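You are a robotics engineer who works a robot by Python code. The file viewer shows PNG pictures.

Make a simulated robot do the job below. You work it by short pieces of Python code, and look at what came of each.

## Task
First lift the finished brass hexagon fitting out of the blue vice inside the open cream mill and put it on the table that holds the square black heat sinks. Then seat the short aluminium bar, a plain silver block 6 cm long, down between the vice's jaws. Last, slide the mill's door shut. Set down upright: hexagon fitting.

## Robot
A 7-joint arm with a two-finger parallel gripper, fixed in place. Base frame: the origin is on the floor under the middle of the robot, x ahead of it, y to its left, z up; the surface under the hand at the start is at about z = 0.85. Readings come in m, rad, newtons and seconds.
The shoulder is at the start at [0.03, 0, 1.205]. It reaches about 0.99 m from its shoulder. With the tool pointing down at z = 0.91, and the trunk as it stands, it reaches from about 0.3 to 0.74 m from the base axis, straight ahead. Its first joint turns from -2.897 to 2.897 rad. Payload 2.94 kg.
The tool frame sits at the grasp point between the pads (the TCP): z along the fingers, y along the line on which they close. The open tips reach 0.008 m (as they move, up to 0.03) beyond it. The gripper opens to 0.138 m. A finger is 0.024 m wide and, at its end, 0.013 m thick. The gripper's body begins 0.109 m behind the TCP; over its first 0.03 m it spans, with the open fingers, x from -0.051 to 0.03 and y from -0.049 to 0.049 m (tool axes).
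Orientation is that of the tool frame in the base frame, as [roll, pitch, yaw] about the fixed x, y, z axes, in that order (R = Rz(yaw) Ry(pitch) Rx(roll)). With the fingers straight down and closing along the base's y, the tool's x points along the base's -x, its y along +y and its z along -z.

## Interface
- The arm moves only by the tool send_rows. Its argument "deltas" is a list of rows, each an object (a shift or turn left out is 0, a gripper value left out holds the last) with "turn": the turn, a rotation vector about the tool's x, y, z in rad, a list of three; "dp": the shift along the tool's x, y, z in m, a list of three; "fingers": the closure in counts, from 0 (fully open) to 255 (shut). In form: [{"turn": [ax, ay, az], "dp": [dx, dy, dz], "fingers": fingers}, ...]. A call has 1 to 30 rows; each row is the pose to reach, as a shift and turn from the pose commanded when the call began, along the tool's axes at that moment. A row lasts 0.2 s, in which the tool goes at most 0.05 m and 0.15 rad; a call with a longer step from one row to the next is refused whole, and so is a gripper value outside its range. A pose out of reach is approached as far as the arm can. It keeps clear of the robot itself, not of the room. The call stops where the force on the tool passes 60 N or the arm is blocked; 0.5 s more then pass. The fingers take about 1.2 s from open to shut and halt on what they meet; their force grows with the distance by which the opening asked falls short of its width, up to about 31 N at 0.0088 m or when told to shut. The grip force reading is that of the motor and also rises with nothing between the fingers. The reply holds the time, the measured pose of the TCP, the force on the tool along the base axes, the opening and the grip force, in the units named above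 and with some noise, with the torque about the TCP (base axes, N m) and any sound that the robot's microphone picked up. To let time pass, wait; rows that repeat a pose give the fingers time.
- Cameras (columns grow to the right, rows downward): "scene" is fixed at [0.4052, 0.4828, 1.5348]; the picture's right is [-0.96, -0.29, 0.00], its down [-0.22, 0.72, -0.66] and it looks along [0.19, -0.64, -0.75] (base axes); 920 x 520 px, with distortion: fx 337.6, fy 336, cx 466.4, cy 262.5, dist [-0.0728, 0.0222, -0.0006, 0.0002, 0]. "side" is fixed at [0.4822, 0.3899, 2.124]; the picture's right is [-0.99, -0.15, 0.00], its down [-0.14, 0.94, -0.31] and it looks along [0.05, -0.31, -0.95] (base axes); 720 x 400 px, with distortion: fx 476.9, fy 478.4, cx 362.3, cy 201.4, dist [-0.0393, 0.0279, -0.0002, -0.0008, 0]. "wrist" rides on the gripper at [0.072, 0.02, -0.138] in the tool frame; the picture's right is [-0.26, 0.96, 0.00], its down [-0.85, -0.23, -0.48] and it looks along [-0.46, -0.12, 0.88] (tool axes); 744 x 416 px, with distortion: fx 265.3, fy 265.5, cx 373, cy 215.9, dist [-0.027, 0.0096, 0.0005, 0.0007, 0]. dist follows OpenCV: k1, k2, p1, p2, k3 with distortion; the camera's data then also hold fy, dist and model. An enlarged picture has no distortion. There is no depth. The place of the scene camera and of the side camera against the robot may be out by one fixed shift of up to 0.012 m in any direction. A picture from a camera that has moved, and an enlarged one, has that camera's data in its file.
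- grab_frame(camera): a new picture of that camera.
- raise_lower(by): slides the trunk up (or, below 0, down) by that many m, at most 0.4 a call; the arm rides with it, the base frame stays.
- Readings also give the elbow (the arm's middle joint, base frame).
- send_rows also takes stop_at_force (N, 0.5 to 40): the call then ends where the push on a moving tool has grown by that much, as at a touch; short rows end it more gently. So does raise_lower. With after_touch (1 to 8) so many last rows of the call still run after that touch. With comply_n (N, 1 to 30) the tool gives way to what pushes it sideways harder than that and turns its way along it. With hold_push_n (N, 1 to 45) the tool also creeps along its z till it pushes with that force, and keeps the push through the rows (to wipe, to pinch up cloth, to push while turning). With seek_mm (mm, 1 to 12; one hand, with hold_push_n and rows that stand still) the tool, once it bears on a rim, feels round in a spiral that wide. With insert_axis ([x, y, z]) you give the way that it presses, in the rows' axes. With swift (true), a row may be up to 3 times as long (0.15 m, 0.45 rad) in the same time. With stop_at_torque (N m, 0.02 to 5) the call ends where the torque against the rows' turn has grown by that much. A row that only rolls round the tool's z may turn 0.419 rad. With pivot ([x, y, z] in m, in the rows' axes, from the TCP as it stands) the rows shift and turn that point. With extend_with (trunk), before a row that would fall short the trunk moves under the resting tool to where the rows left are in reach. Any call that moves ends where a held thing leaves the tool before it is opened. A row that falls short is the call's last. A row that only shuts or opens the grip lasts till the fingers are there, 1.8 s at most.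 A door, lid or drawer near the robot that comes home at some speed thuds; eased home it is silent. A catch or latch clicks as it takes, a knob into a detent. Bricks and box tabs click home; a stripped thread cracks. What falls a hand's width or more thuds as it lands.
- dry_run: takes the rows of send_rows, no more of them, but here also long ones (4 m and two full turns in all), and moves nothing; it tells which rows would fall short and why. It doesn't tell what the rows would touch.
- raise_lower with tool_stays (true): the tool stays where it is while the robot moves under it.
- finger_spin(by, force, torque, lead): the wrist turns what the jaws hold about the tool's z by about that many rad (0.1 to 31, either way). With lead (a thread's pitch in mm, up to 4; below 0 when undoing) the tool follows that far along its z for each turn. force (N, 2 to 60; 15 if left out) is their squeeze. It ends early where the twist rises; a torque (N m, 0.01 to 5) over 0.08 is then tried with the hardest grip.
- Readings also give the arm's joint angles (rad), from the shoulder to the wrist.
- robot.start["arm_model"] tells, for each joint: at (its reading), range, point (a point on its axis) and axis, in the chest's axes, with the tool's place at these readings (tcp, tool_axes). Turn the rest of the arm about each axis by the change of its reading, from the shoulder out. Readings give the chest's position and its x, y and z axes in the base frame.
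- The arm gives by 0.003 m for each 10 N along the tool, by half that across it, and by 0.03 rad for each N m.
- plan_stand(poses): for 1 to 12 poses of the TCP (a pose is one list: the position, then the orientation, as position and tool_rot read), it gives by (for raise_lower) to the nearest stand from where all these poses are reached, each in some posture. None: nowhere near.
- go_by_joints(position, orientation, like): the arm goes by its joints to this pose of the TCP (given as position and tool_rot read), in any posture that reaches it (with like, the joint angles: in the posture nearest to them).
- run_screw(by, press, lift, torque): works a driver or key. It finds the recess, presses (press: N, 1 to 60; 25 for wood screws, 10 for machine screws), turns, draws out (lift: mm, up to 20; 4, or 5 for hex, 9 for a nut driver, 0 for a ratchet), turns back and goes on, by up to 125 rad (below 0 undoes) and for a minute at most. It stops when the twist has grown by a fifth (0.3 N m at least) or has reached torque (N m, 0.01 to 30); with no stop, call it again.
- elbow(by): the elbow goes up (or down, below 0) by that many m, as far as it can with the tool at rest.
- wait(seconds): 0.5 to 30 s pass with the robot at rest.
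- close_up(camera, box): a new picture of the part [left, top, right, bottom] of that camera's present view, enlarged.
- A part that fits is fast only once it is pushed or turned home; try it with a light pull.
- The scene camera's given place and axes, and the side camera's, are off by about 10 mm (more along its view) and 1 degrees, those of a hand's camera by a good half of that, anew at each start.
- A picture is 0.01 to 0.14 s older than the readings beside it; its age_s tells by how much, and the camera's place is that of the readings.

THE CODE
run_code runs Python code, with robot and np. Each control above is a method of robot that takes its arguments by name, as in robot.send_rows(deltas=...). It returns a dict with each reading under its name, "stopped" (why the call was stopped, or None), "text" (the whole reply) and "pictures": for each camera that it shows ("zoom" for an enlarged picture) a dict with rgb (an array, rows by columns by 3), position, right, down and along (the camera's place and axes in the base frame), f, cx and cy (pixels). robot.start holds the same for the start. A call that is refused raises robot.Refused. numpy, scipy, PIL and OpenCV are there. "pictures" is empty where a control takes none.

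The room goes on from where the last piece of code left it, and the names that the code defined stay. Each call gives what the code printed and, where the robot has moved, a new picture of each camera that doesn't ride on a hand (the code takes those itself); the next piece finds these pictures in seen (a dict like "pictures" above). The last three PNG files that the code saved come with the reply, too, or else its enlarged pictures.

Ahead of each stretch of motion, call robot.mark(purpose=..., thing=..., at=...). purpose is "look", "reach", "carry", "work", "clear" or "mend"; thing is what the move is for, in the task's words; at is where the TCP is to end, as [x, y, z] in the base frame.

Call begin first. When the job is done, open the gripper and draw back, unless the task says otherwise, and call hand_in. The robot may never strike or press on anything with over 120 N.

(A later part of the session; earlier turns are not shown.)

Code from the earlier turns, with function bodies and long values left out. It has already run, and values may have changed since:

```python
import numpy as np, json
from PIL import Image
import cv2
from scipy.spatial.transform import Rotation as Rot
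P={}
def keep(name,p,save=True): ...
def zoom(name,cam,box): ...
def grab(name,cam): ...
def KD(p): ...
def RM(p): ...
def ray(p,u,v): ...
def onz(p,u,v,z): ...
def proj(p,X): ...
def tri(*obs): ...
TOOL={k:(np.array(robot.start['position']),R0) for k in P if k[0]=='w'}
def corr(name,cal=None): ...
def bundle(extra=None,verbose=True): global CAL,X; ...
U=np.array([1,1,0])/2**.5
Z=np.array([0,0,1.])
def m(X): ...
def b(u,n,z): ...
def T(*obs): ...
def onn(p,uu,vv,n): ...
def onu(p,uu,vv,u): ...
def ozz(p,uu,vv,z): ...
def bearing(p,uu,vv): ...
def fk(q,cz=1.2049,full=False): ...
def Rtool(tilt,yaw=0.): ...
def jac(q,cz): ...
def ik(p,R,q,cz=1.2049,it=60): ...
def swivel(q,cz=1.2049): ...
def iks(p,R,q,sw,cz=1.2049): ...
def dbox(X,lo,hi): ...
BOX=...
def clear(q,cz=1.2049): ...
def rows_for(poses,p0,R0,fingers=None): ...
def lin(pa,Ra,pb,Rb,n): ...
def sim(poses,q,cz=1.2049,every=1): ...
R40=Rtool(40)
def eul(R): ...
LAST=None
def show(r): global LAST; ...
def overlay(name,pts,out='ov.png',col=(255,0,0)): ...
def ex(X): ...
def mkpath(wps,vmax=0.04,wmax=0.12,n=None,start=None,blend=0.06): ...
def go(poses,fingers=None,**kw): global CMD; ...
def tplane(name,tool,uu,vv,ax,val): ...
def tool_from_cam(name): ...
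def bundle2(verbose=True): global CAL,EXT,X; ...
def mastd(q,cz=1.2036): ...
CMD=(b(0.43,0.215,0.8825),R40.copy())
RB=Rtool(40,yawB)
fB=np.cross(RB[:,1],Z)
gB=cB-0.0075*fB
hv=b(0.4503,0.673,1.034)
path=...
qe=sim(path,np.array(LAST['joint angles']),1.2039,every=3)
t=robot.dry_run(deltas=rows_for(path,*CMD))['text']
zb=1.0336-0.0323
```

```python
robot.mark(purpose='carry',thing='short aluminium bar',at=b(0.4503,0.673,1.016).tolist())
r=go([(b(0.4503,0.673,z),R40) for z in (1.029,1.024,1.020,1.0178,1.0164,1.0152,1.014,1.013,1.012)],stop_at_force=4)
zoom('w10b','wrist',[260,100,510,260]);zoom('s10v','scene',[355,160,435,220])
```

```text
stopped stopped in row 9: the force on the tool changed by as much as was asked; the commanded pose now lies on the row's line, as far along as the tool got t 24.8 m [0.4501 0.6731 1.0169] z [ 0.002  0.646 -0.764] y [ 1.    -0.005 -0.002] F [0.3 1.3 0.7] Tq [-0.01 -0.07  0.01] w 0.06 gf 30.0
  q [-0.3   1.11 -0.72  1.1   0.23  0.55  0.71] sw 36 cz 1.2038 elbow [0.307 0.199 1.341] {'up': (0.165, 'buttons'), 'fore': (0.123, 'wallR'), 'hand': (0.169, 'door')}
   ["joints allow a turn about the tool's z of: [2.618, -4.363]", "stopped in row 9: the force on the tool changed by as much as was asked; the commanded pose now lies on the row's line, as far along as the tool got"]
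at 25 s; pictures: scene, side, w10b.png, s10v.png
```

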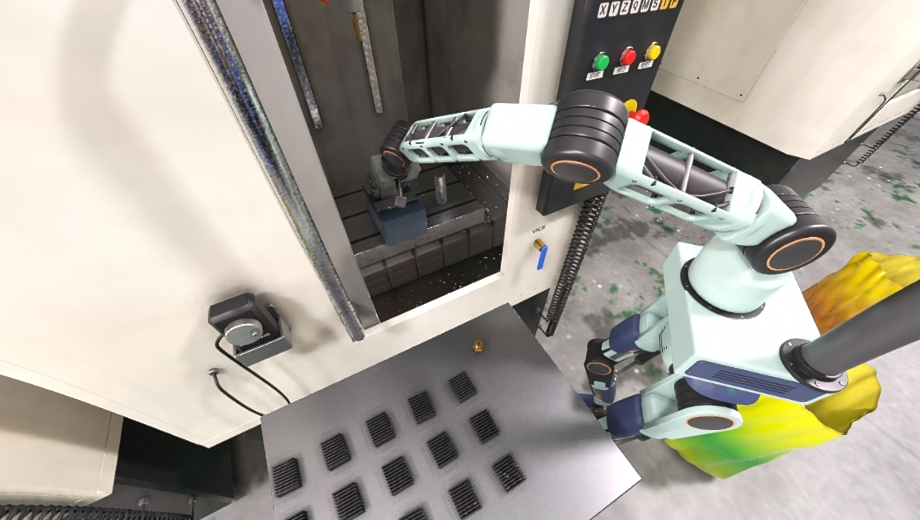

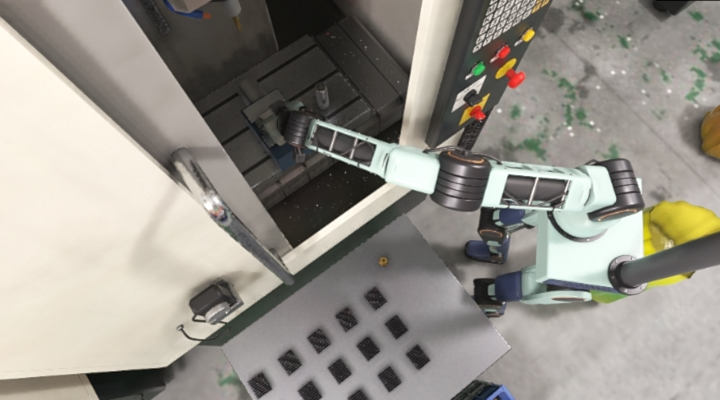

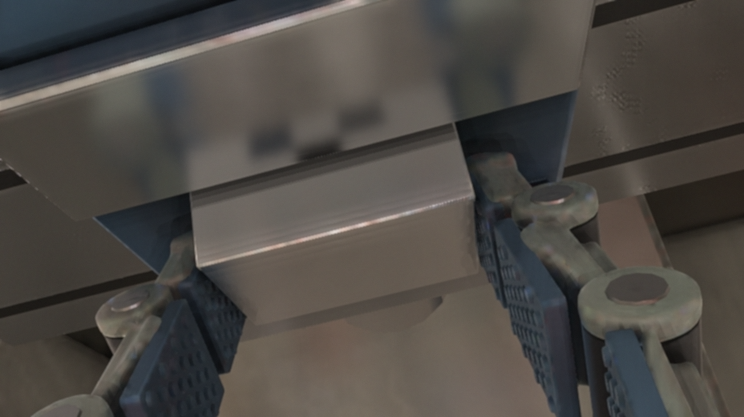

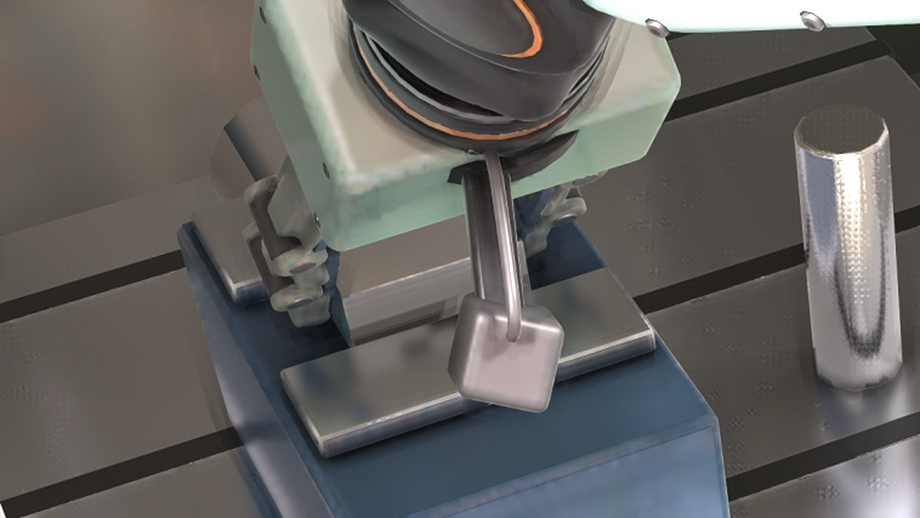

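```python
CMD=(b(0.4503,0.673,1.0169),R40.copy())
L=[bearing('sh2',(262+357)/2,20),bearing('sh2',(452+520)/2,350),bearing('sh',(272+322)/2,20),bearing('wh',(410+441)/2,290),bearing('wh',(342+364)/2,140),bearing('dh2',(470+565)/2,390),bearing('dh',(430+452)/2,300)]
A=np.zeros((2,2));bb=np.zeros(2)
for o,d in L: M=np.eye(2)-np.outer(d,d);A+=M;bb+=M@o
H=np.linalg.solve(A,bb);print(H,[round(float(d[0]*(H-o)[1]-d[1]*(H-o)[0]),4) for o,d in L])
print('door corner',T(('so',190,396),('do',190,301),('wo',453,226),('w7b',361,351)),'open corner',m(X['openc']))
qn=np.array(LAST['joint angles'])
for tilt,zh,yaw in [(60,1.10,0),(60,1.2,0),(70,1.05,0),(70,1.15,0),(60,1.1,-10),(70,1.1,-10),(90,1.05,0)]:
    RH=Rtool(tilt,yaw);gH=b(H[0],H[1],zh)-0.008*RH[:,2];fH=np.cross(RH[:,1],Z)
    preH=gH-0.07*fH
    path=mkpath([(b(0.450,0.665,1.08),R40),(b(0.47,0.36,preH[2]),Rtool((40+tilt)/2)),(b(0.55,0.225,preH[2]),RH),(preH,RH),(gH,RH)])
    q=qn.copy()
    for p,R in path: q,e=ik(p,R,q,1.2039)
    print(tilt,zh,yaw,'grip',q.round(2),round(swivel(q)),round(e,4))
    mm=1
    for p,R in lin(gH,RH,gH-0.36*U,RH,12): q,e=ik(p,R,q,1.2039);mm=min(mm,mastd(q))
    print('    end',q.round(2),round(swivel(q)),round(e,4),'mast',mm,clear(q))
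```

```text
[0.6555 0.3083] [0.0014, -0.002, 0.0001, 0.0008, -0.0009, 0.0013, -0.0008]
door corner (array([0.6034, 0.4047, 0.8347]), [0.0023, 0.0022, 0.0046, 0.0027]) open corner [0.2622 0.3986 0.8413]
60 1.1 0 grip [-1.24  1.31 -1.24  1.13  0.13  0.97  1.41] 66 0.0
    end [-1.87  1.03 -1.52  2.53  0.05  0.2   1.33] 60 0.0 mast 0.086 {'up': (0.284, 'buttons'), 'fore': (0.272, 'buttons'), 'hand': (0.088, 'wallR')}
60 1.2 0 grip [-1.21  1.15 -1.24  1.04  0.05  1.09  1.33] 62 0.0
    end [-2.06  0.87 -1.86  2.44 -0.18  0.42  1.27] 55 0.0 mast 0.058 {'up': (0.284, 'buttons'), 'fore': (0.272, 'buttons'), 'hand': (0.088, 'wallR')}
70 1.05 0 grip [-1.29  1.54 -1.35  1.12  0.17  0.94  1.55] 78 0.0
    end [-1.86  1.37 -1.27  2.52  0.24  0.13  1.51] 73 0.0 mast 0.085 {'up': (0.284, 'buttons'), 'fore': (0.291, 'buttons'), 'hand': (0.088, 'wallR')}
70 1.15 0 grip [-1.29  1.36 -1.36  1.13  0.08  0.98  1.46] 73 0.0
    end [-1.96  1.18 -1.6   2.53  0.    0.24  1.4 ] 69 0.0 mast 0.071 {'up': (0.284, 'buttons'), 'fore': (0.291, 'buttons'), 'hand': (0.088, 'wallR')}
60 1.1 -10 grip [-1.09  1.38 -1.25  0.81  0.16  1.28  1.51] 69 0.0
    end [-1.81  1.08 -1.48  2.4   0.08  0.42  1.41] 62 0.0 mast 0.095 {'up': (0.284, 'buttons'), 'fore': (0.292, 'buttons'), 'hand': (0.088, 'wallR')}
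70 1.1 -10 grip [-1.13  1.5  -1.36  0.8   0.13  1.29  1.58] 77 0.0
    end [-1.85  1.31 -1.43  2.4   0.13  0.42  1.5 ] 73 0.0 mast 0.088 {'up': (0.284, 'buttons'), 'fore': (0.311, 'buttons'), 'hand': (0.089, 'wallR')}
90 1.05 0 grip [-1.29  1.84 -1.56  1.02  0.14  1.05  1.74] 97 0.0
    end [-2.04  1.86 -1.13  2.42  0.34  0.33  1.76] 97 0.0 mast 0.057 {'up': (0.284, 'buttons'), 'fore': (0.31, 'buttons'), 'hand': (0.089, 'wallR')}
at 25 s; pictures: none, as the robot has not moved
```

```python
for tilt,zh,yaw,sw in [(60,1.08,0,10),(60,1.08,-10,10),(60,1.08,-10,25),(60,1.08,-15,20),(65,1.05,-10,20),(60,1.03,-10,20),(60,1.03,0,20)]:
    RH=Rtool(tilt,yaw);gH=b(H[0],H[1],zh)-0.008*RH[:,2];fH=np.cross(RH[:,1],Z)
    preH=gH-0.075*fH
    q,e=iks(preH,RH,qn,sw,1.2039);print(tilt,zh,yaw,sw,'pre',m(preH).round(3),q.round(2),round(e,4))
    for p,R in lin(preH,RH,gH,RH,3): q,e=ik(p,R,q,1.2039)
    print('    grip',q.round(2),round(swivel(q)),round(e,4))
    mm=1
    for p,R in lin(gH,RH,gH-0.36*U,RH,12): q,e=ik(p,R,q,1.2039);mm=min(mm,mastd(q))
    print('    end',q.round(2),round(swivel(q)),round(e,4),'mast',mm,clear(q))
    for p,R in lin(gH-0.36*U,RH,gH-0.36*U-0.08*fH+0.02*U,RH,3): q,e=ik(p,R,q,1.2039);mm=min(mm,mastd(q))
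    print('    back',q.round(2),round(swivel(q)),round(e,4),'mast',mm)
```

```text
60 1.08 0 10 pre [0.656 0.226 1.084] [-0.94  0.99 -0.21  1.14 -0.93  1.26  2.03] 0.0
    grip [-0.84  1.   -0.23  1.13 -0.96  1.16  1.98] 11 0.0
    end [-1.07  0.31 -0.47  2.53 -1.49  0.89  2.75] 8 0.0 mast 0.168 {'up': (0.284, 'buttons'), 'fore': (0.272, 'buttons'), 'hand': (0.088, 'wallR')}
    back [-1.22  0.33 -0.33  2.48 -1.22  1.03  2.71] 6 0.0 mast 0.157
60 1.08 -10 10 pre [0.67  0.228 1.084] [-0.89  1.21 -0.19  0.7  -0.85  1.53  1.93] 0.0
    grip [-0.8   1.15 -0.21  0.82 -0.87  1.4   1.92] 11 0.0
    end [-1.    0.38 -0.4   2.4  -1.26  0.97  2.66] 8 0.0 mast 0.169 {'up': (0.284, 'buttons'), 'fore': (0.286, 'buttons'), 'hand': (0.088, 'wallR')}
    back [-1.13  0.41 -0.28  2.3  -1.05  1.11  2.63] 6 0.0 mast 0.162
60 1.08 -10 25 pre [0.67  0.228 1.084] [-0.98  1.23 -0.46  0.7  -0.6   1.47  1.86] 0.0
    grip [-0.9   1.18 -0.48  0.82 -0.62  1.33  1.84] 26 0.0
    end [-1.41  0.51 -0.87  2.4  -1.11  0.76  2.55] 22 0.0 mast 0.146 {'up': (0.284, 'buttons'), 'fore': (0.292, 'buttons'), 'hand': (0.088, 'wallR')}
    back [-1.52  0.51 -0.73  2.3  -0.89  0.94  2.5 ] 19 0.0 mast 0.133
60 1.08 -15 20 pre [0.677 0.229 1.084] [-0.73  1.5   1.06  0.19 -2.06  1.87  1.79] 0.0027
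    grip [-0.45  1.41  1.08  0.59 -2.04  1.89  1.92] -61 0.0
    end [ 0.49  1.13  1.41  2.34 -1.69  2.16  2.78] -64 0.0 mast 0.173 {'up': (0.0, 'buttons'), 'fore': (0.0, 'buttons'), 'hand': (0.088, 'wallR')}
    back [ 0.21  1.18  1.41  2.21 -1.53  2.25  2.94] -66 0.0 mast 0.173
65 1.05 -10 20 pre [0.67  0.227 1.053] [-0.95  1.31 -0.36  0.67 -0.75  1.51  1.95] 0.0
    grip [-0.88  1.25 -0.38  0.8  -0.78  1.36  1.95] 21 0.0
    end [-1.28  0.63 -0.67  2.4  -1.22  0.82  2.78] 22 0.0 mast 0.154 {'up': (0.284, 'buttons'), 'fore': (0.302, 'buttons'), 'hand': (0.088, 'wallR')}
    back [-1.38  0.63 -0.54  2.29 -0.98  0.99  2.69] 18 0.0 mast 0.143
60 1.03 -10 20 pre [0.67  0.228 1.034] [-0.94  1.3  -0.36  0.7  -0.68  1.45  1.94] 0.0
    grip [-0.86  1.25 -0.39  0.82 -0.7   1.31  1.93] 21 0.0
    end [-1.3   0.65 -0.73  2.4  -1.18  0.69  2.73] 24 0.0 mast 0.153 {'up': (0.284, 'buttons'), 'fore': (0.292, 'buttons'), 'hand': (0.088, 'wallR')}
    back [-1.39  0.63 -0.58  2.3  -0.94  0.88  2.64] 19 0.0 mast 0.143
60 1.03 0 20 pre [0.656 0.226 1.034] [-1.04  1.1  -0.39  1.13 -0.78  1.15  2.03] 0.0
    grip [-0.93  1.11 -0.42  1.13 -0.8   1.06  1.98] 21 0.0
    end [-1.43  0.68 -0.87  2.53 -1.51  0.55  2.97] 29 0.0 mast 0.141 {'up': (0.284, 'buttons'), 'fore': (0.272, 'buttons'), 'hand': (0.088, 'wallR')}
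    back [-1.57  0.61 -0.71  2.47 -1.13  0.73  2.77] 22 0.0 mast 0.125
at 25 s; pictures: none, as the robot has not moved
```

```python
RH=Rtool(60,-8);gH=b(H[0],H[1],1.10)-0.008*RH[:,2];fH=np.cross(RH[:,1],Z);preH=gH-0.075*fH
Rex=Rtool(48,-2);pex=b(0.48,0.255,1.11)
pathOut=mkpath([(b(0.4503,0.668,1.085),R40),(b(0.452,0.40,1.10),Rtool(43)),(pex,Rex)],blend=[0.035,0.08],vmax=0.042)
qx=sim(pathOut,qn,1.2039,every=3)
qH,e=iks(preH,RH,qx,22,1.2039);print(qH.round(2),e,m(preH))
def handpts(p,R,w=0.085):
    L=[[sx*0.014,sy*(w/2+t),z] for sx in(-1,1) for sy in(-1,1) for t,z in[(0,0.026),(0.014,0.026),(0.03,-0.04),(0.03,-0.08)]]+[[sx*0.1,0.02*sy,-0.15] for sx in(-1,1) for sy in(-2,2)]
    return p+np.array(L)@R.T
def handclear(p,R): 
    pts=m(handpts(p,R));return min((round(float(dbox(pts,*B).min()),3),n) for n,B in BOX.items())
print([handclear(p,R) for p,R in pathOut])
for s in np.linspace(0,1,7):
    q=qx+(qH-qx)*s;p,R=fk(q,1.2039);print(m(p).round(3),m(R[:,2]).round(2),handclear(p,R),mastd(q))
```

```text
0 [0.45  0.672 1.028] [-0.3   1.1  -0.73  1.1   0.23  0.57  0.71] sw 36 e 0.0 {'up': (0.165, 'buttons'), 'fore': (0.122, 'wallR'), 'hand': (0.169, 'door')}
3 [0.451 0.612 1.088] [-0.48  0.92 -0.81  1.32  0.18  0.57  0.74] sw 36 e 0.0 {'up': (0.208, 'buttons'), 'fore': (0.149, 'wallR'), 'hand': (0.15, 'door')}
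6 [0.451 0.498 1.095] [-0.84  0.81 -0.98  1.66  0.12  0.49  0.9 ] sw 38 e 0.0 {'up': (0.277, 'buttons'), 'fore': (0.162, 'door'), 'hand': (0.149, 'door')}
9 [0.457 0.385 1.101] [-1.24  0.81 -1.16  1.86  0.08  0.52  1.1 ] sw 43 e 0.0 {'up': (0.284, 'buttons'), 'fore': (0.206, 'handle'), 'hand': (0.143, 'door')}
12 [0.475 0.281 1.108] [-1.55  0.9  -1.27  1.89  0.08  0.67  1.29] sw 50 e 0.0 {'up': (0.284, 'buttons'), 'fore': (0.267, 'handle'), 'hand': (0.16, 'door')}
14 [0.48  0.255 1.11 ] [-1.61  0.93 -1.29  1.88  0.09  0.72  1.34] sw 52 e 0.0 {'up': (0.284, 'buttons'), 'fore': (0.287, 'handle'), 'hand': (0.163, 'handle')}
[-0.99  1.15 -0.42  0.81 -0.66  1.43  1.87] 9.712113105471614e-09 [0.6669 0.2271 1.104 ]
[(0.135, 'door'), (0.134, 'door'), (0.123, 'door'), (0.111, 'door'), (0.109, 'door'), (0.093, 'door'), (0.077, 'door'), (0.076, 'door'), (0.074, 'door'), (0.071, 'door'), (0.081, 'door'), (0.085, 'door'), (0.096, 'handle'), (0.101, 'handle'), (0.103, 'handle')]
[0.48  0.255 1.11 ] [-0.03  0.74 -0.67] (0.103, 'handle') 0.122
[0.519 0.244 1.098] [-0.07  0.77 -0.64] (0.068, 'handle') 0.133
[0.556 0.234 1.087] [-0.09  0.79 -0.6 ] (0.043, 'handle') 0.143
[0.59  0.225 1.081] [-0.11  0.81 -0.57] (0.042, 'handle') 0.151
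[0.622 0.219 1.08 ] [-0.11  0.83 -0.54] (0.047, 'handle') 0.158
[0.648 0.219 1.088] [-0.11  0.85 -0.52] (0.05, 'handle') 0.164
[0.667 0.227 1.104] [-0.12  0.86 -0.5 ] (0.05, 'handle') 0.168
at 25 s; pictures: none, as the robot has not moved
```

```python
robot.mark(purpose='clear',thing='short aluminium bar',at=pex.tolist())
r=go([CMD],105)
zoom('w11b','wrist',[260,100,510,260])
r=go(pathOut)
zoom('s12v','scene',[355,160,435,220]);zoom('d12v','side',[235,85,320,150])
```

```text
stopped None t 25.4 m [0.4501 0.6731 1.0168] z [-0.     0.644 -0.765] y [ 1.    -0.002 -0.003] F [-0.8  0.9 -0.7] Tq [ 0.01 -0.01  0.  ] w 0.0813 gf 0.6
  q [-0.3   1.12 -0.72  1.1   0.23  0.55  0.71] sw 36 cz 1.2039 elbow [0.307 0.199 1.341] {'up': (0.165, 'buttons'), 'fore': (0.123, 'wallR'), 'hand': (0.169, 'door')}
   ['mean force: [-0.25, -0.06, -0.11]', "joints allow a turn about the tool's z of: [2.618, -4.363]"]
stopped None t 28.8 m [0.4798 0.2551 1.1106] z [-0.026  0.742 -0.67 ] y [ 0.999  0.034 -0.002] F [0.4 0.8 1.3] Tq [0.   0.   0.03] w 0.0813 gf 0.1
  q [-1.61  0.92 -1.28  1.88  0.08  0.71  1.35] sw 51 cz 1.2039 elbow [ 0.245 -0.171  1.416] {'up': (0.284, 'buttons'), 'fore': (0.287, 'handle'), 'hand': (0.163, 'handle')}
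   ["joints allow a turn about the tool's z of: [2.443, -5.061]"]
at 29 s; pictures: scene, side, w11b.png, s12v.png, d12v.png
```

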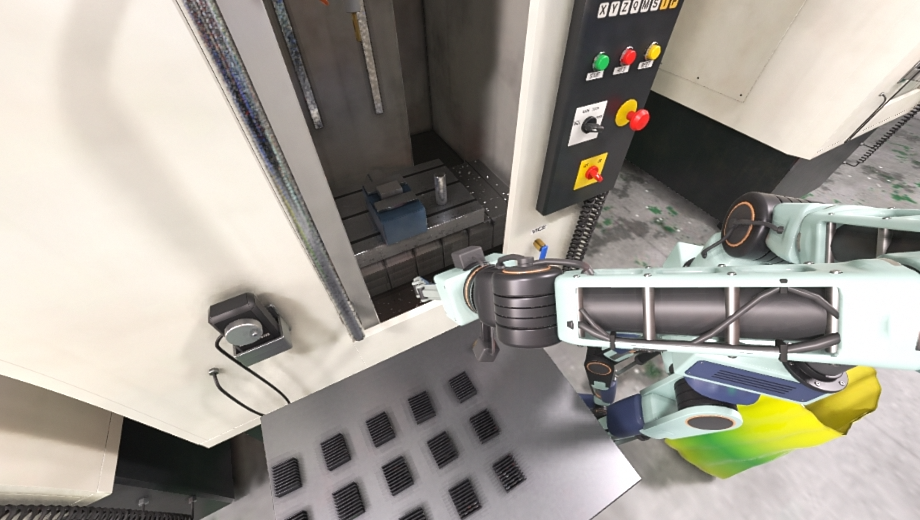

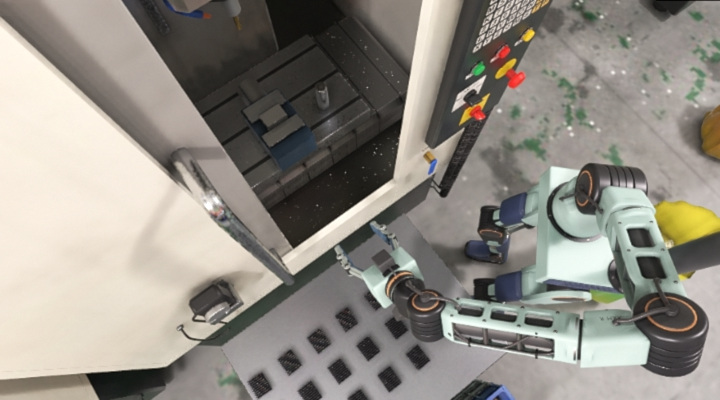

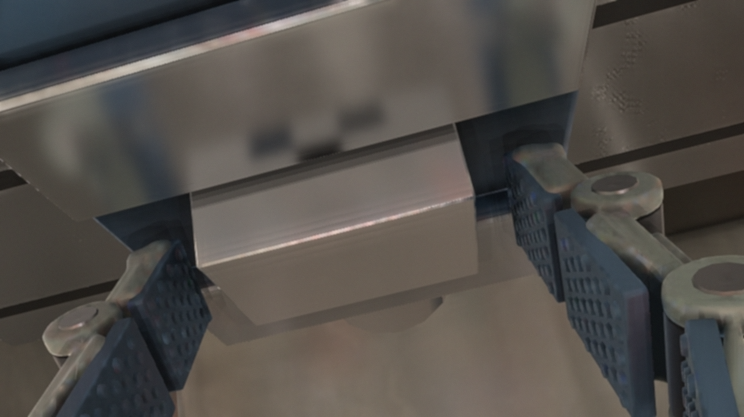

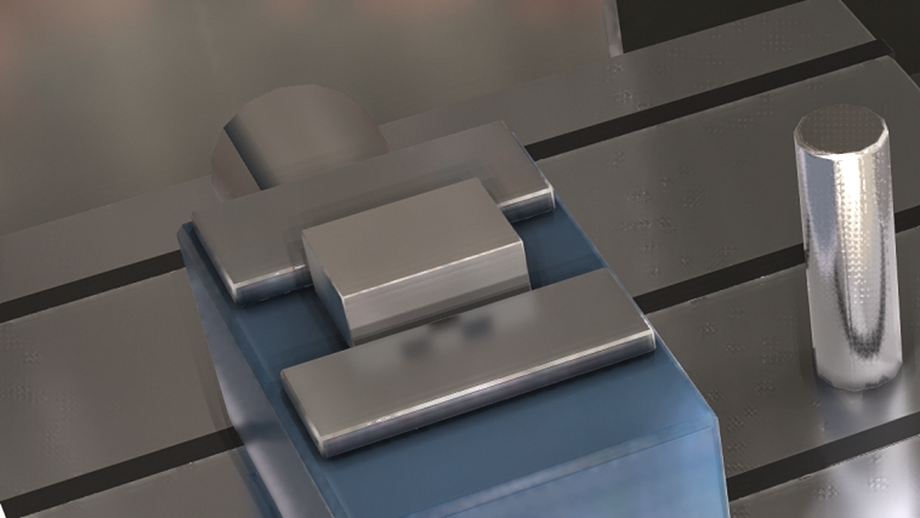

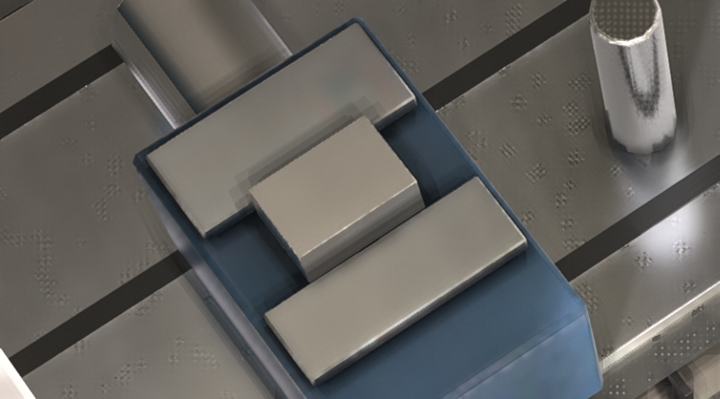

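```python
for o in [((343,296),(299,257)),((521,240),(417,182)),((477,178),(365,117)),((302,231),(250,188))]:
    print(T(('s12v',*o[0]),('d12v',*o[1])))
grab('w12','wrist')
im=P['w12']['rgb'].copy()
for z in np.arange(0.96,1.3,0.02):
    uv=proj(corr('w12'),b(H[0],H[1],z))[0];cv2.circle(im,(int(uv[0]),int(uv[1])),2,(255,0,0),-1)
Image.fromarray(cv2.resize(im,None,fx=1.5,fy=1.5)).save('ov.png')
```

```text
(array([0.4798, 0.6619, 1.0079]), [0.0002, 0.0002])
(array([0.4209, 0.661 , 1.0088]), [0.0001, 0.0001])
(array([0.421 , 0.7003, 1.008 ]), [0.0001, 0.0001])
(array([0.4792, 0.7022, 1.0066]), [0.0004, 0.0004])
at 29 s; pictures: w12.png, ov.png
```

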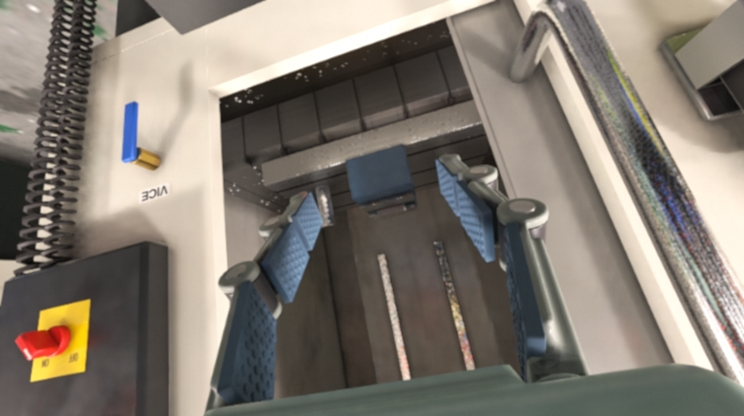

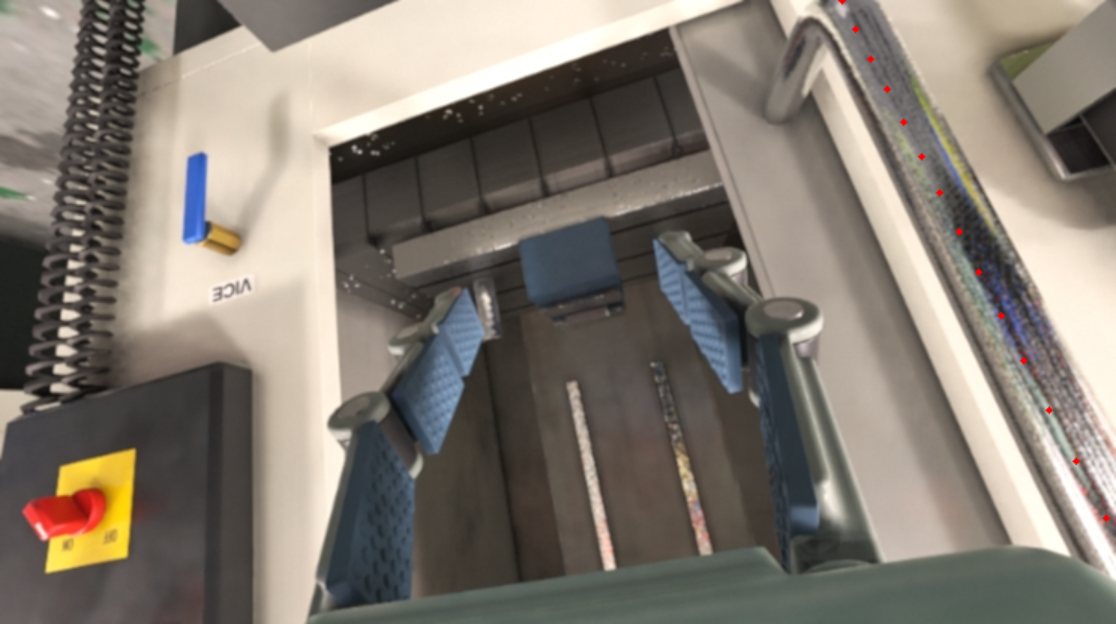

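```python
robot.mark(purpose='reach',thing="mill's door handle",at=gH.tolist())
r=robot.go_by_joints(position=preH.tolist(),orientation=eul(RH),like=qH.tolist());show(r)
CMD=(preH.copy(),RH.copy())
grab('w13','wrist')
im=P['w13']['rgb'].copy()
for z in np.arange(0.96,1.3,0.02):
    uv=proj(corr('w13'),b(H[0],H[1],z))[0];cv2.circle(im,(int(uv[0]),int(uv[1])),2,(255,0,0),-1)
Image.fromarray(cv2.resize(im,None,fx=1.5,fy=1.5)).save('ov.png')
```

```text
stopped None t 31.1 m [0.6669 0.2272 1.1049] z [-0.123  0.855 -0.504] y [ 0.99   0.142 -0.001] F [-0.7  0.4  0.5] Tq [-0.03 -0.01  0.01] w 0.0813 gf 0.0
  q [-1.    1.16 -0.46  0.8  -0.61  1.43  1.85] sw 24 cz 1.202 elbow [ 0.359 -0.035  1.32 ] {'up': (0.284, 'buttons'), 'fore': (0.304, 'handle'), 'hand': (0.07, 'handle')}
at 31 s; pictures: scene, side, w13.png, ov.png
```

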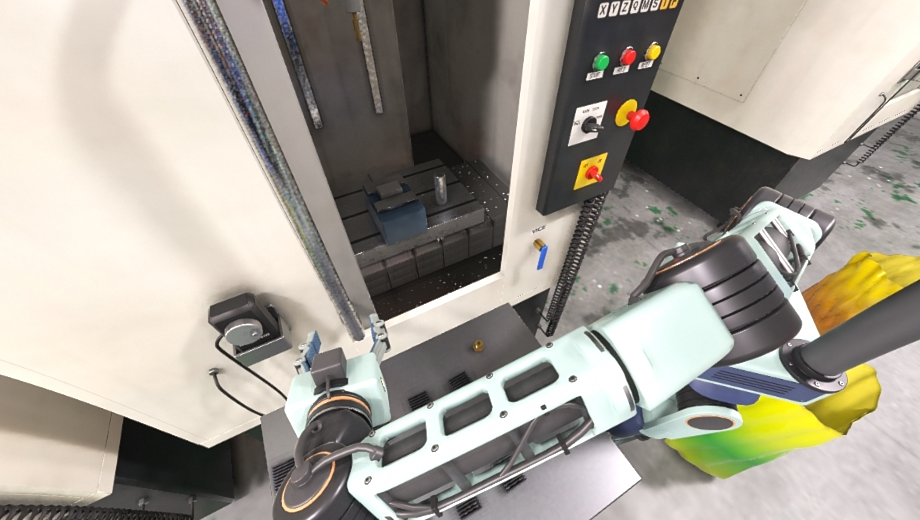

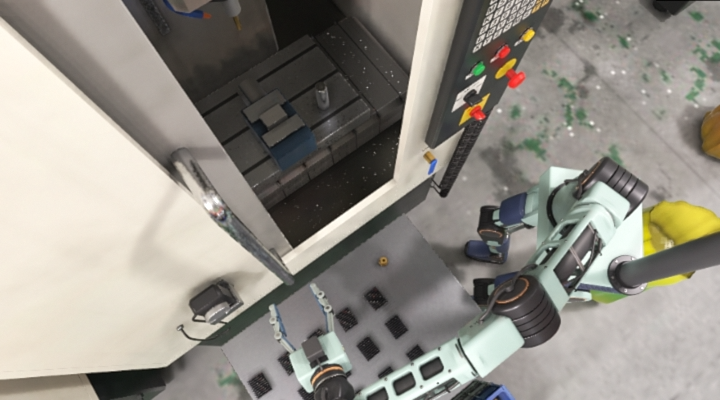

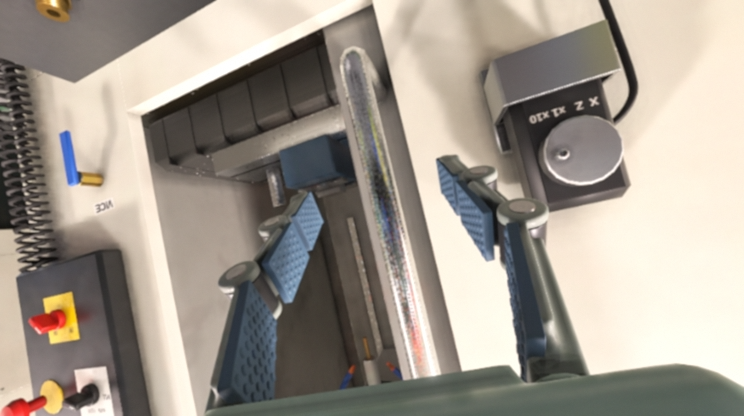

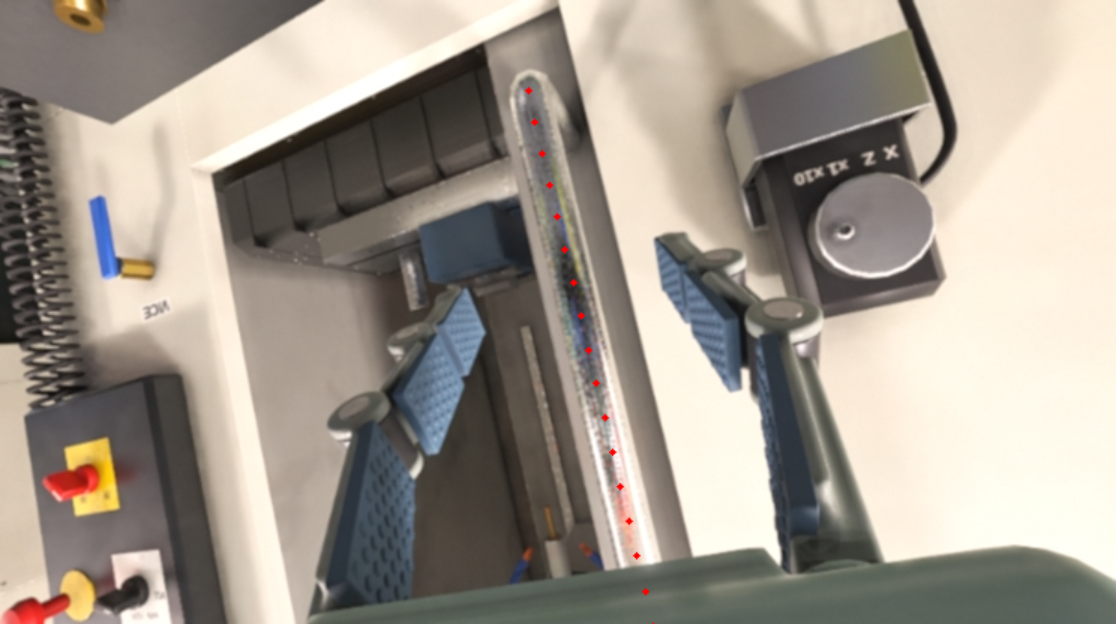

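```python
def midb(p,a,c):
    o,d1=bearing(p,*a);_,d2=bearing(p,*c);d=d1+d2;return (o,d/np.linalg.norm(d)),np.arccos(d1@d2)
(l1,a1),(l2,a2)=midb('w12',(646,200),(694,200)),midb('w13',(365,200),(403,200))
A=np.zeros((2,2));bb=np.zeros(2)
for o,d in [l1,l2]: M=np.eye(2)-np.outer(d,d);A+=M;bb+=M@o
H2=np.linalg.solve(A,bb);print(H2,'dia',a1*np.linalg.norm(H2-l1[0]),a2*np.linalg.norm(H2-l2[0]))
print('door edge/open edge',onn('w12',447,19,0.401),onn('w12',500,185,0.401),onn('w12',220,98,0.3986),onn('w13',142,116,0.3986))
if np.linalg.norm(H2-H)<0.01:
    gH=b(H2[0],H2[1],1.10)-0.008*RH[:,2]
    robot.mark(purpose='reach',thing="mill's door handle",at=gH.tolist())
    path=mkpath([(gH,RH)],n=6)
    r=go(path,np.linspace(108,150,6))
    grab('w14','wrist');zoom('s14','scene',[260,210,420,330])
```

```text
[0.6557 0.3041] dia 0.01863298534698737 0.031620935951682805
door edge/open edge [0.5999 0.401  0.8415] [0.5944 0.401  1.0736] [0.2642 0.3986 0.8423] [0.2659 0.3986 0.8422]
stopped None t 32.7 m [0.6561 0.2982 1.1049] z [-0.121  0.857 -0.501] y [ 0.99   0.138 -0.003] F [-0.3 -0.6 -0.9] Tq [-0.04 -0.01  0.03] w 0.057 gf 0.0
  q [-0.91  1.12 -0.46  0.89 -0.66  1.3   1.83] sw 24 cz 1.2073 elbow [ 0.356 -0.006  1.336] {'up': (0.284, 'buttons'), 'fore': (0.233, 'handle'), 'hand': (0.0, 'handle')}
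   ["joints allow a turn about the tool's z of: [1.571, -4.887]"]
at 33 s; pictures: scene, side, w14.png, s14.png
```

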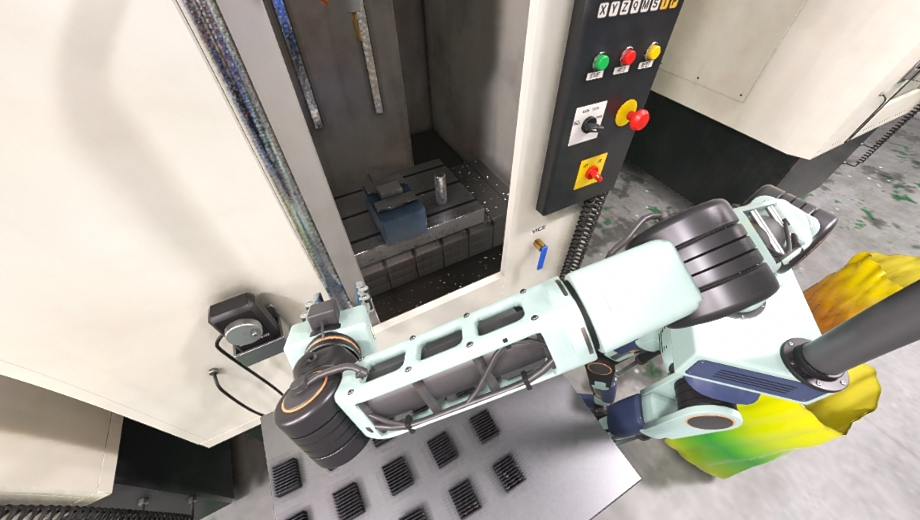

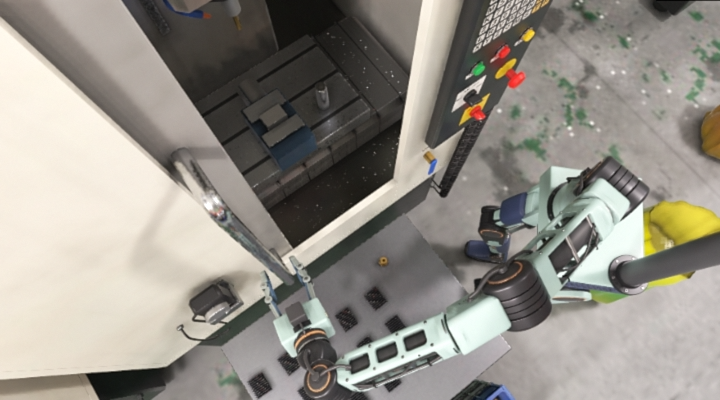

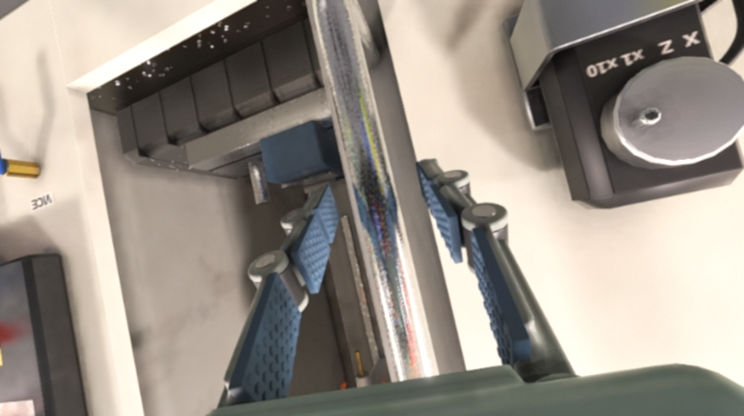

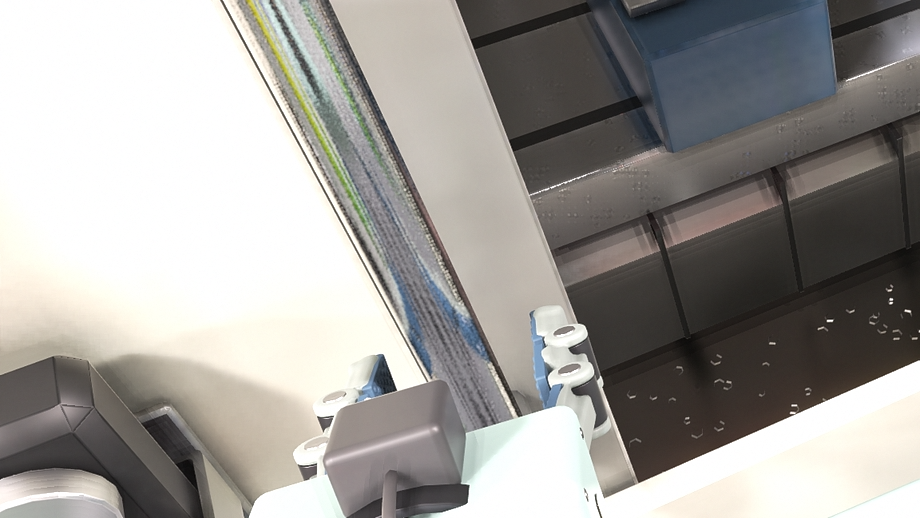

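```python
robot.mark(purpose='reach',thing="mill's door handle",at=gH.tolist())
r=go([CMD],255)
grab('w15','wrist')
path=mkpath([(gH-0.37*U,RH)],vmax=0.025)
print(len(path),robot.dry_run(deltas=rows_for(path,*CMD))['text'])
q=sim(path,np.array(LAST['joint angles']),LAST['chest position'][2],every=4);print(mastd(q))
```

```text
stopped None t 33.4 m [0.6563 0.2983 1.1046] z [-0.119  0.857 -0.501] y [ 0.991  0.136 -0.003] F [ 0.8 -1.  -0.4] Tq [-0.03  0.1   0.14] w 0.0258 gf 30.7
  q [-0.91  1.12 -0.46  0.89 -0.66  1.3   1.83] sw 24 cz 1.2073 elbow [ 0.356 -0.006  1.336] {'up': (0.284, 'buttons'), 'fore': (0.234, 'handle'), 'hand': (0.0, 'handle')}
   ['mean force: [0.18, 0.1, 0.26]', "joints allow a turn about the tool's z of: [1.571, -4.887]"]
18 every row is in reach
0 [0.649 0.297 1.104] [-0.93  1.1  -0.47  0.95 -0.67  1.28  1.86] sw 24 e 0.0 {'up': (0.284, 'buttons'), 'fore': (0.233, 'handle'), 'hand': (0.0, 'handle')}
4 [0.561 0.297 1.104] [-1.06  0.87 -0.54  1.46 -0.75  1.08  2.03] sw 23 e 0.0 {'up': (0.284, 'buttons'), 'fore': (0.237, 'handle'), 'hand': (0.076, 'handle')}
8 [0.466 0.297 1.104] [-1.18  0.69 -0.63  1.86 -0.87  0.94  2.21] sw 22 e 0.0 {'up': (0.284, 'buttons'), 'fore': (0.272, 'handle'), 'hand': (0.158, 'door')}
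12 [0.37  0.297 1.104] [-1.31  0.53 -0.74  2.19 -1.03  0.86  2.39] sw 20 e 0.0 {'up': (0.284, 'buttons'), 'fore': (0.331, 'buttons'), 'hand': (0.14, 'wallR')}
16 [0.291 0.297 1.104] [-1.4   0.39 -0.83  2.44 -1.19  0.84  2.56] sw 16 e 0.0 {'up': (0.284, 'buttons'), 'fore': (0.289, 'buttons'), 'hand': (0.09, 'wallR')}
17 [0.287 0.297 1.104] [-1.41  0.38 -0.83  2.46 -1.2   0.84  2.57] sw 16 e 0.0 {'up': (0.284, 'buttons'), 'fore': (0.286, 'buttons'), 'hand': (0.088, 'wallR')}
0.149
at 33 s; pictures: scene, side, w15.png
```

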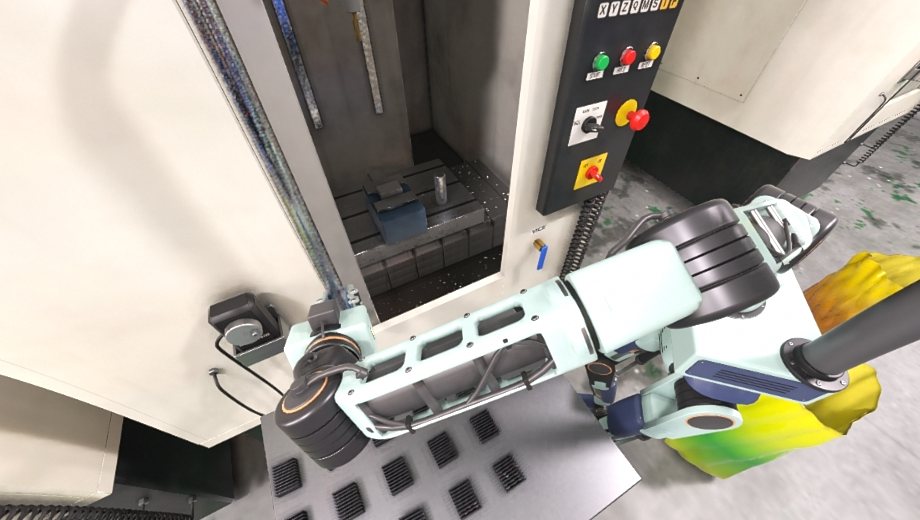

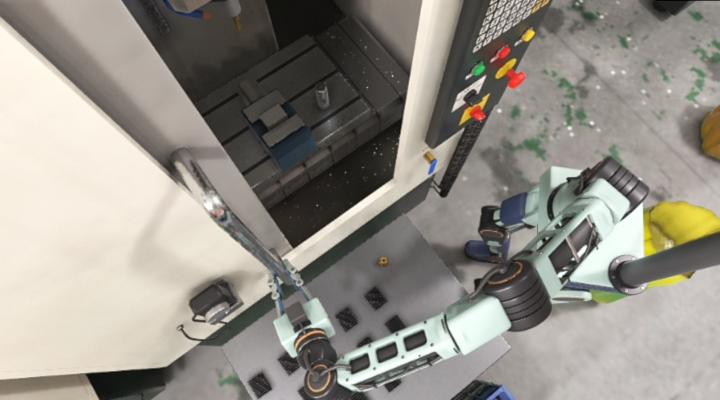

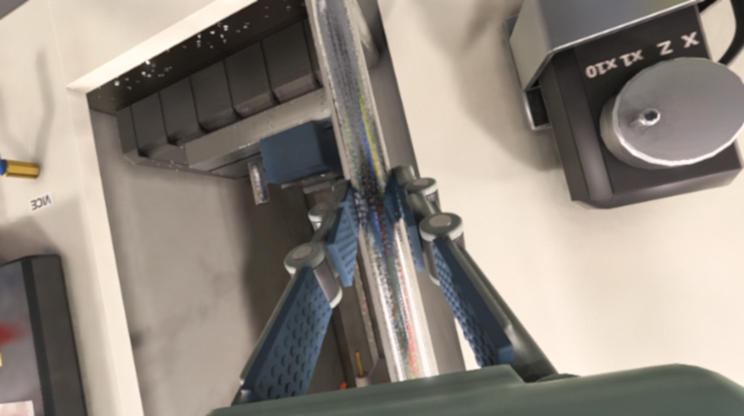

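```python
robot.mark(purpose='work',thing="mill's door",at=(gH-0.34*U).tolist())
path=mkpath([(gH-0.315*U,RH)],vmax=0.022)
r=go(path)
grab('w16','wrist')
```

```text
stopped None t 37.4 m [0.3451 0.2977 1.1053] z [-0.105  0.861 -0.498] y [0.992 0.123 0.003] F [7.8 3.  0.7] Tq [-0.11  0.07  0.29] w 0.0258 gf 31.1
  q [-1.33  0.46 -0.75  2.29 -1.11  0.85  2.46] sw 18 cz 1.204 elbow [ 0.19  -0.054  1.515] {'up': (0.284, 'buttons'), 'fore': (0.316, 'buttons'), 'hand': (0.121, 'wallR')}
   ["joints allow a turn about the tool's z of: [2.618, -5.585]"]
at 37 s; pictures: scene, side, w16.png
```

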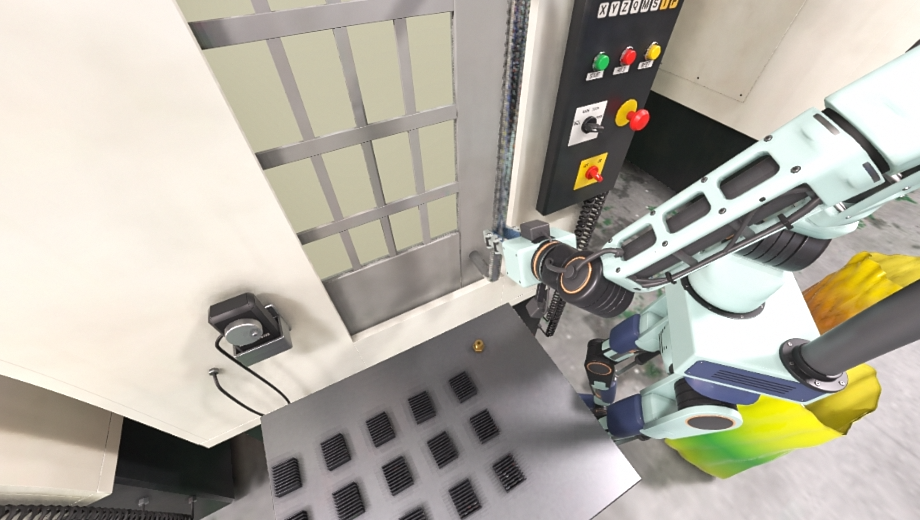

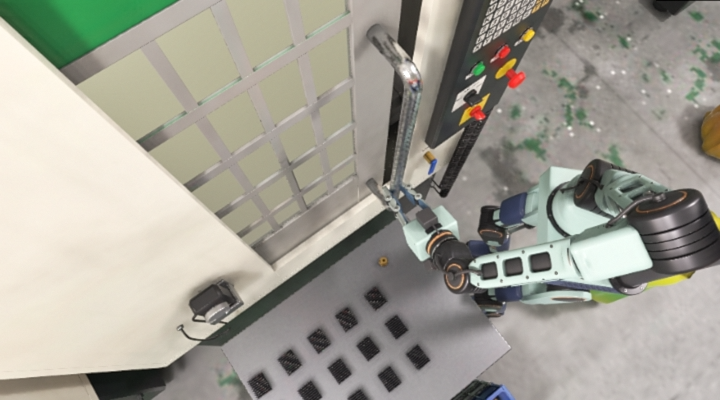

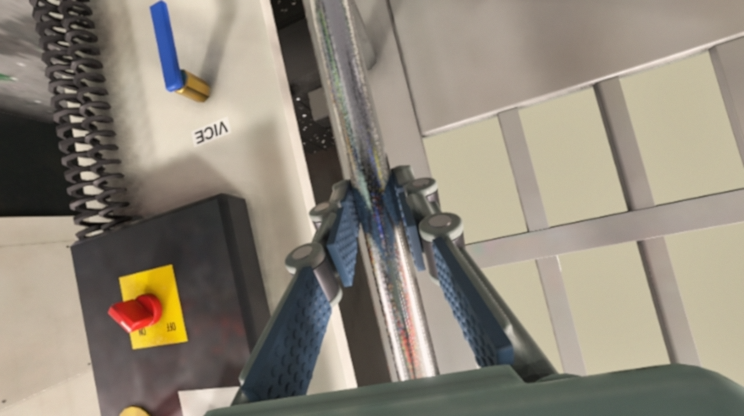

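```python
robot.mark(purpose='work',thing="mill's door",at=(gH-0.35*U).tolist())
p_=CMD[0].copy()
r=go([(p_-d*U,RH) for d in np.arange(0.004,0.0641,0.004)],stop_at_force=14)
grab('w17','wrist');zoom('d17','side',[340,20,470,230])
```

```text
stopped stopped in row 15: the force on the tool changed by as much as was asked; the commanded pose now lies on the row's line, as far along as the tool got t 40.9 m [0.297  0.2973 1.1043] z [-0.11   0.859 -0.5  ] y [0.992 0.129 0.003] F [4.  3.7 1.2] Tq [-0.06  0.02  0.16] w 0.0258 gf 31.0
  q [-1.38  0.37 -0.79  2.44 -1.21  0.86  2.57] sw 15 cz 1.204 elbow [ 0.159 -0.045  1.534] {'up': (0.284, 'buttons'), 'fore': (0.29, 'buttons'), 'hand': (0.091, 'wallR')}
   ["joints allow a turn about the tool's z of: [2.618, -5.585]", 'heard: click', "stopped in row 15: the force on the tool changed by as much as was asked; the commanded pose now lies on the row's line, as far along as the tool got"]
at 41 s; pictures: scene, side, w17.png, d17.png
```

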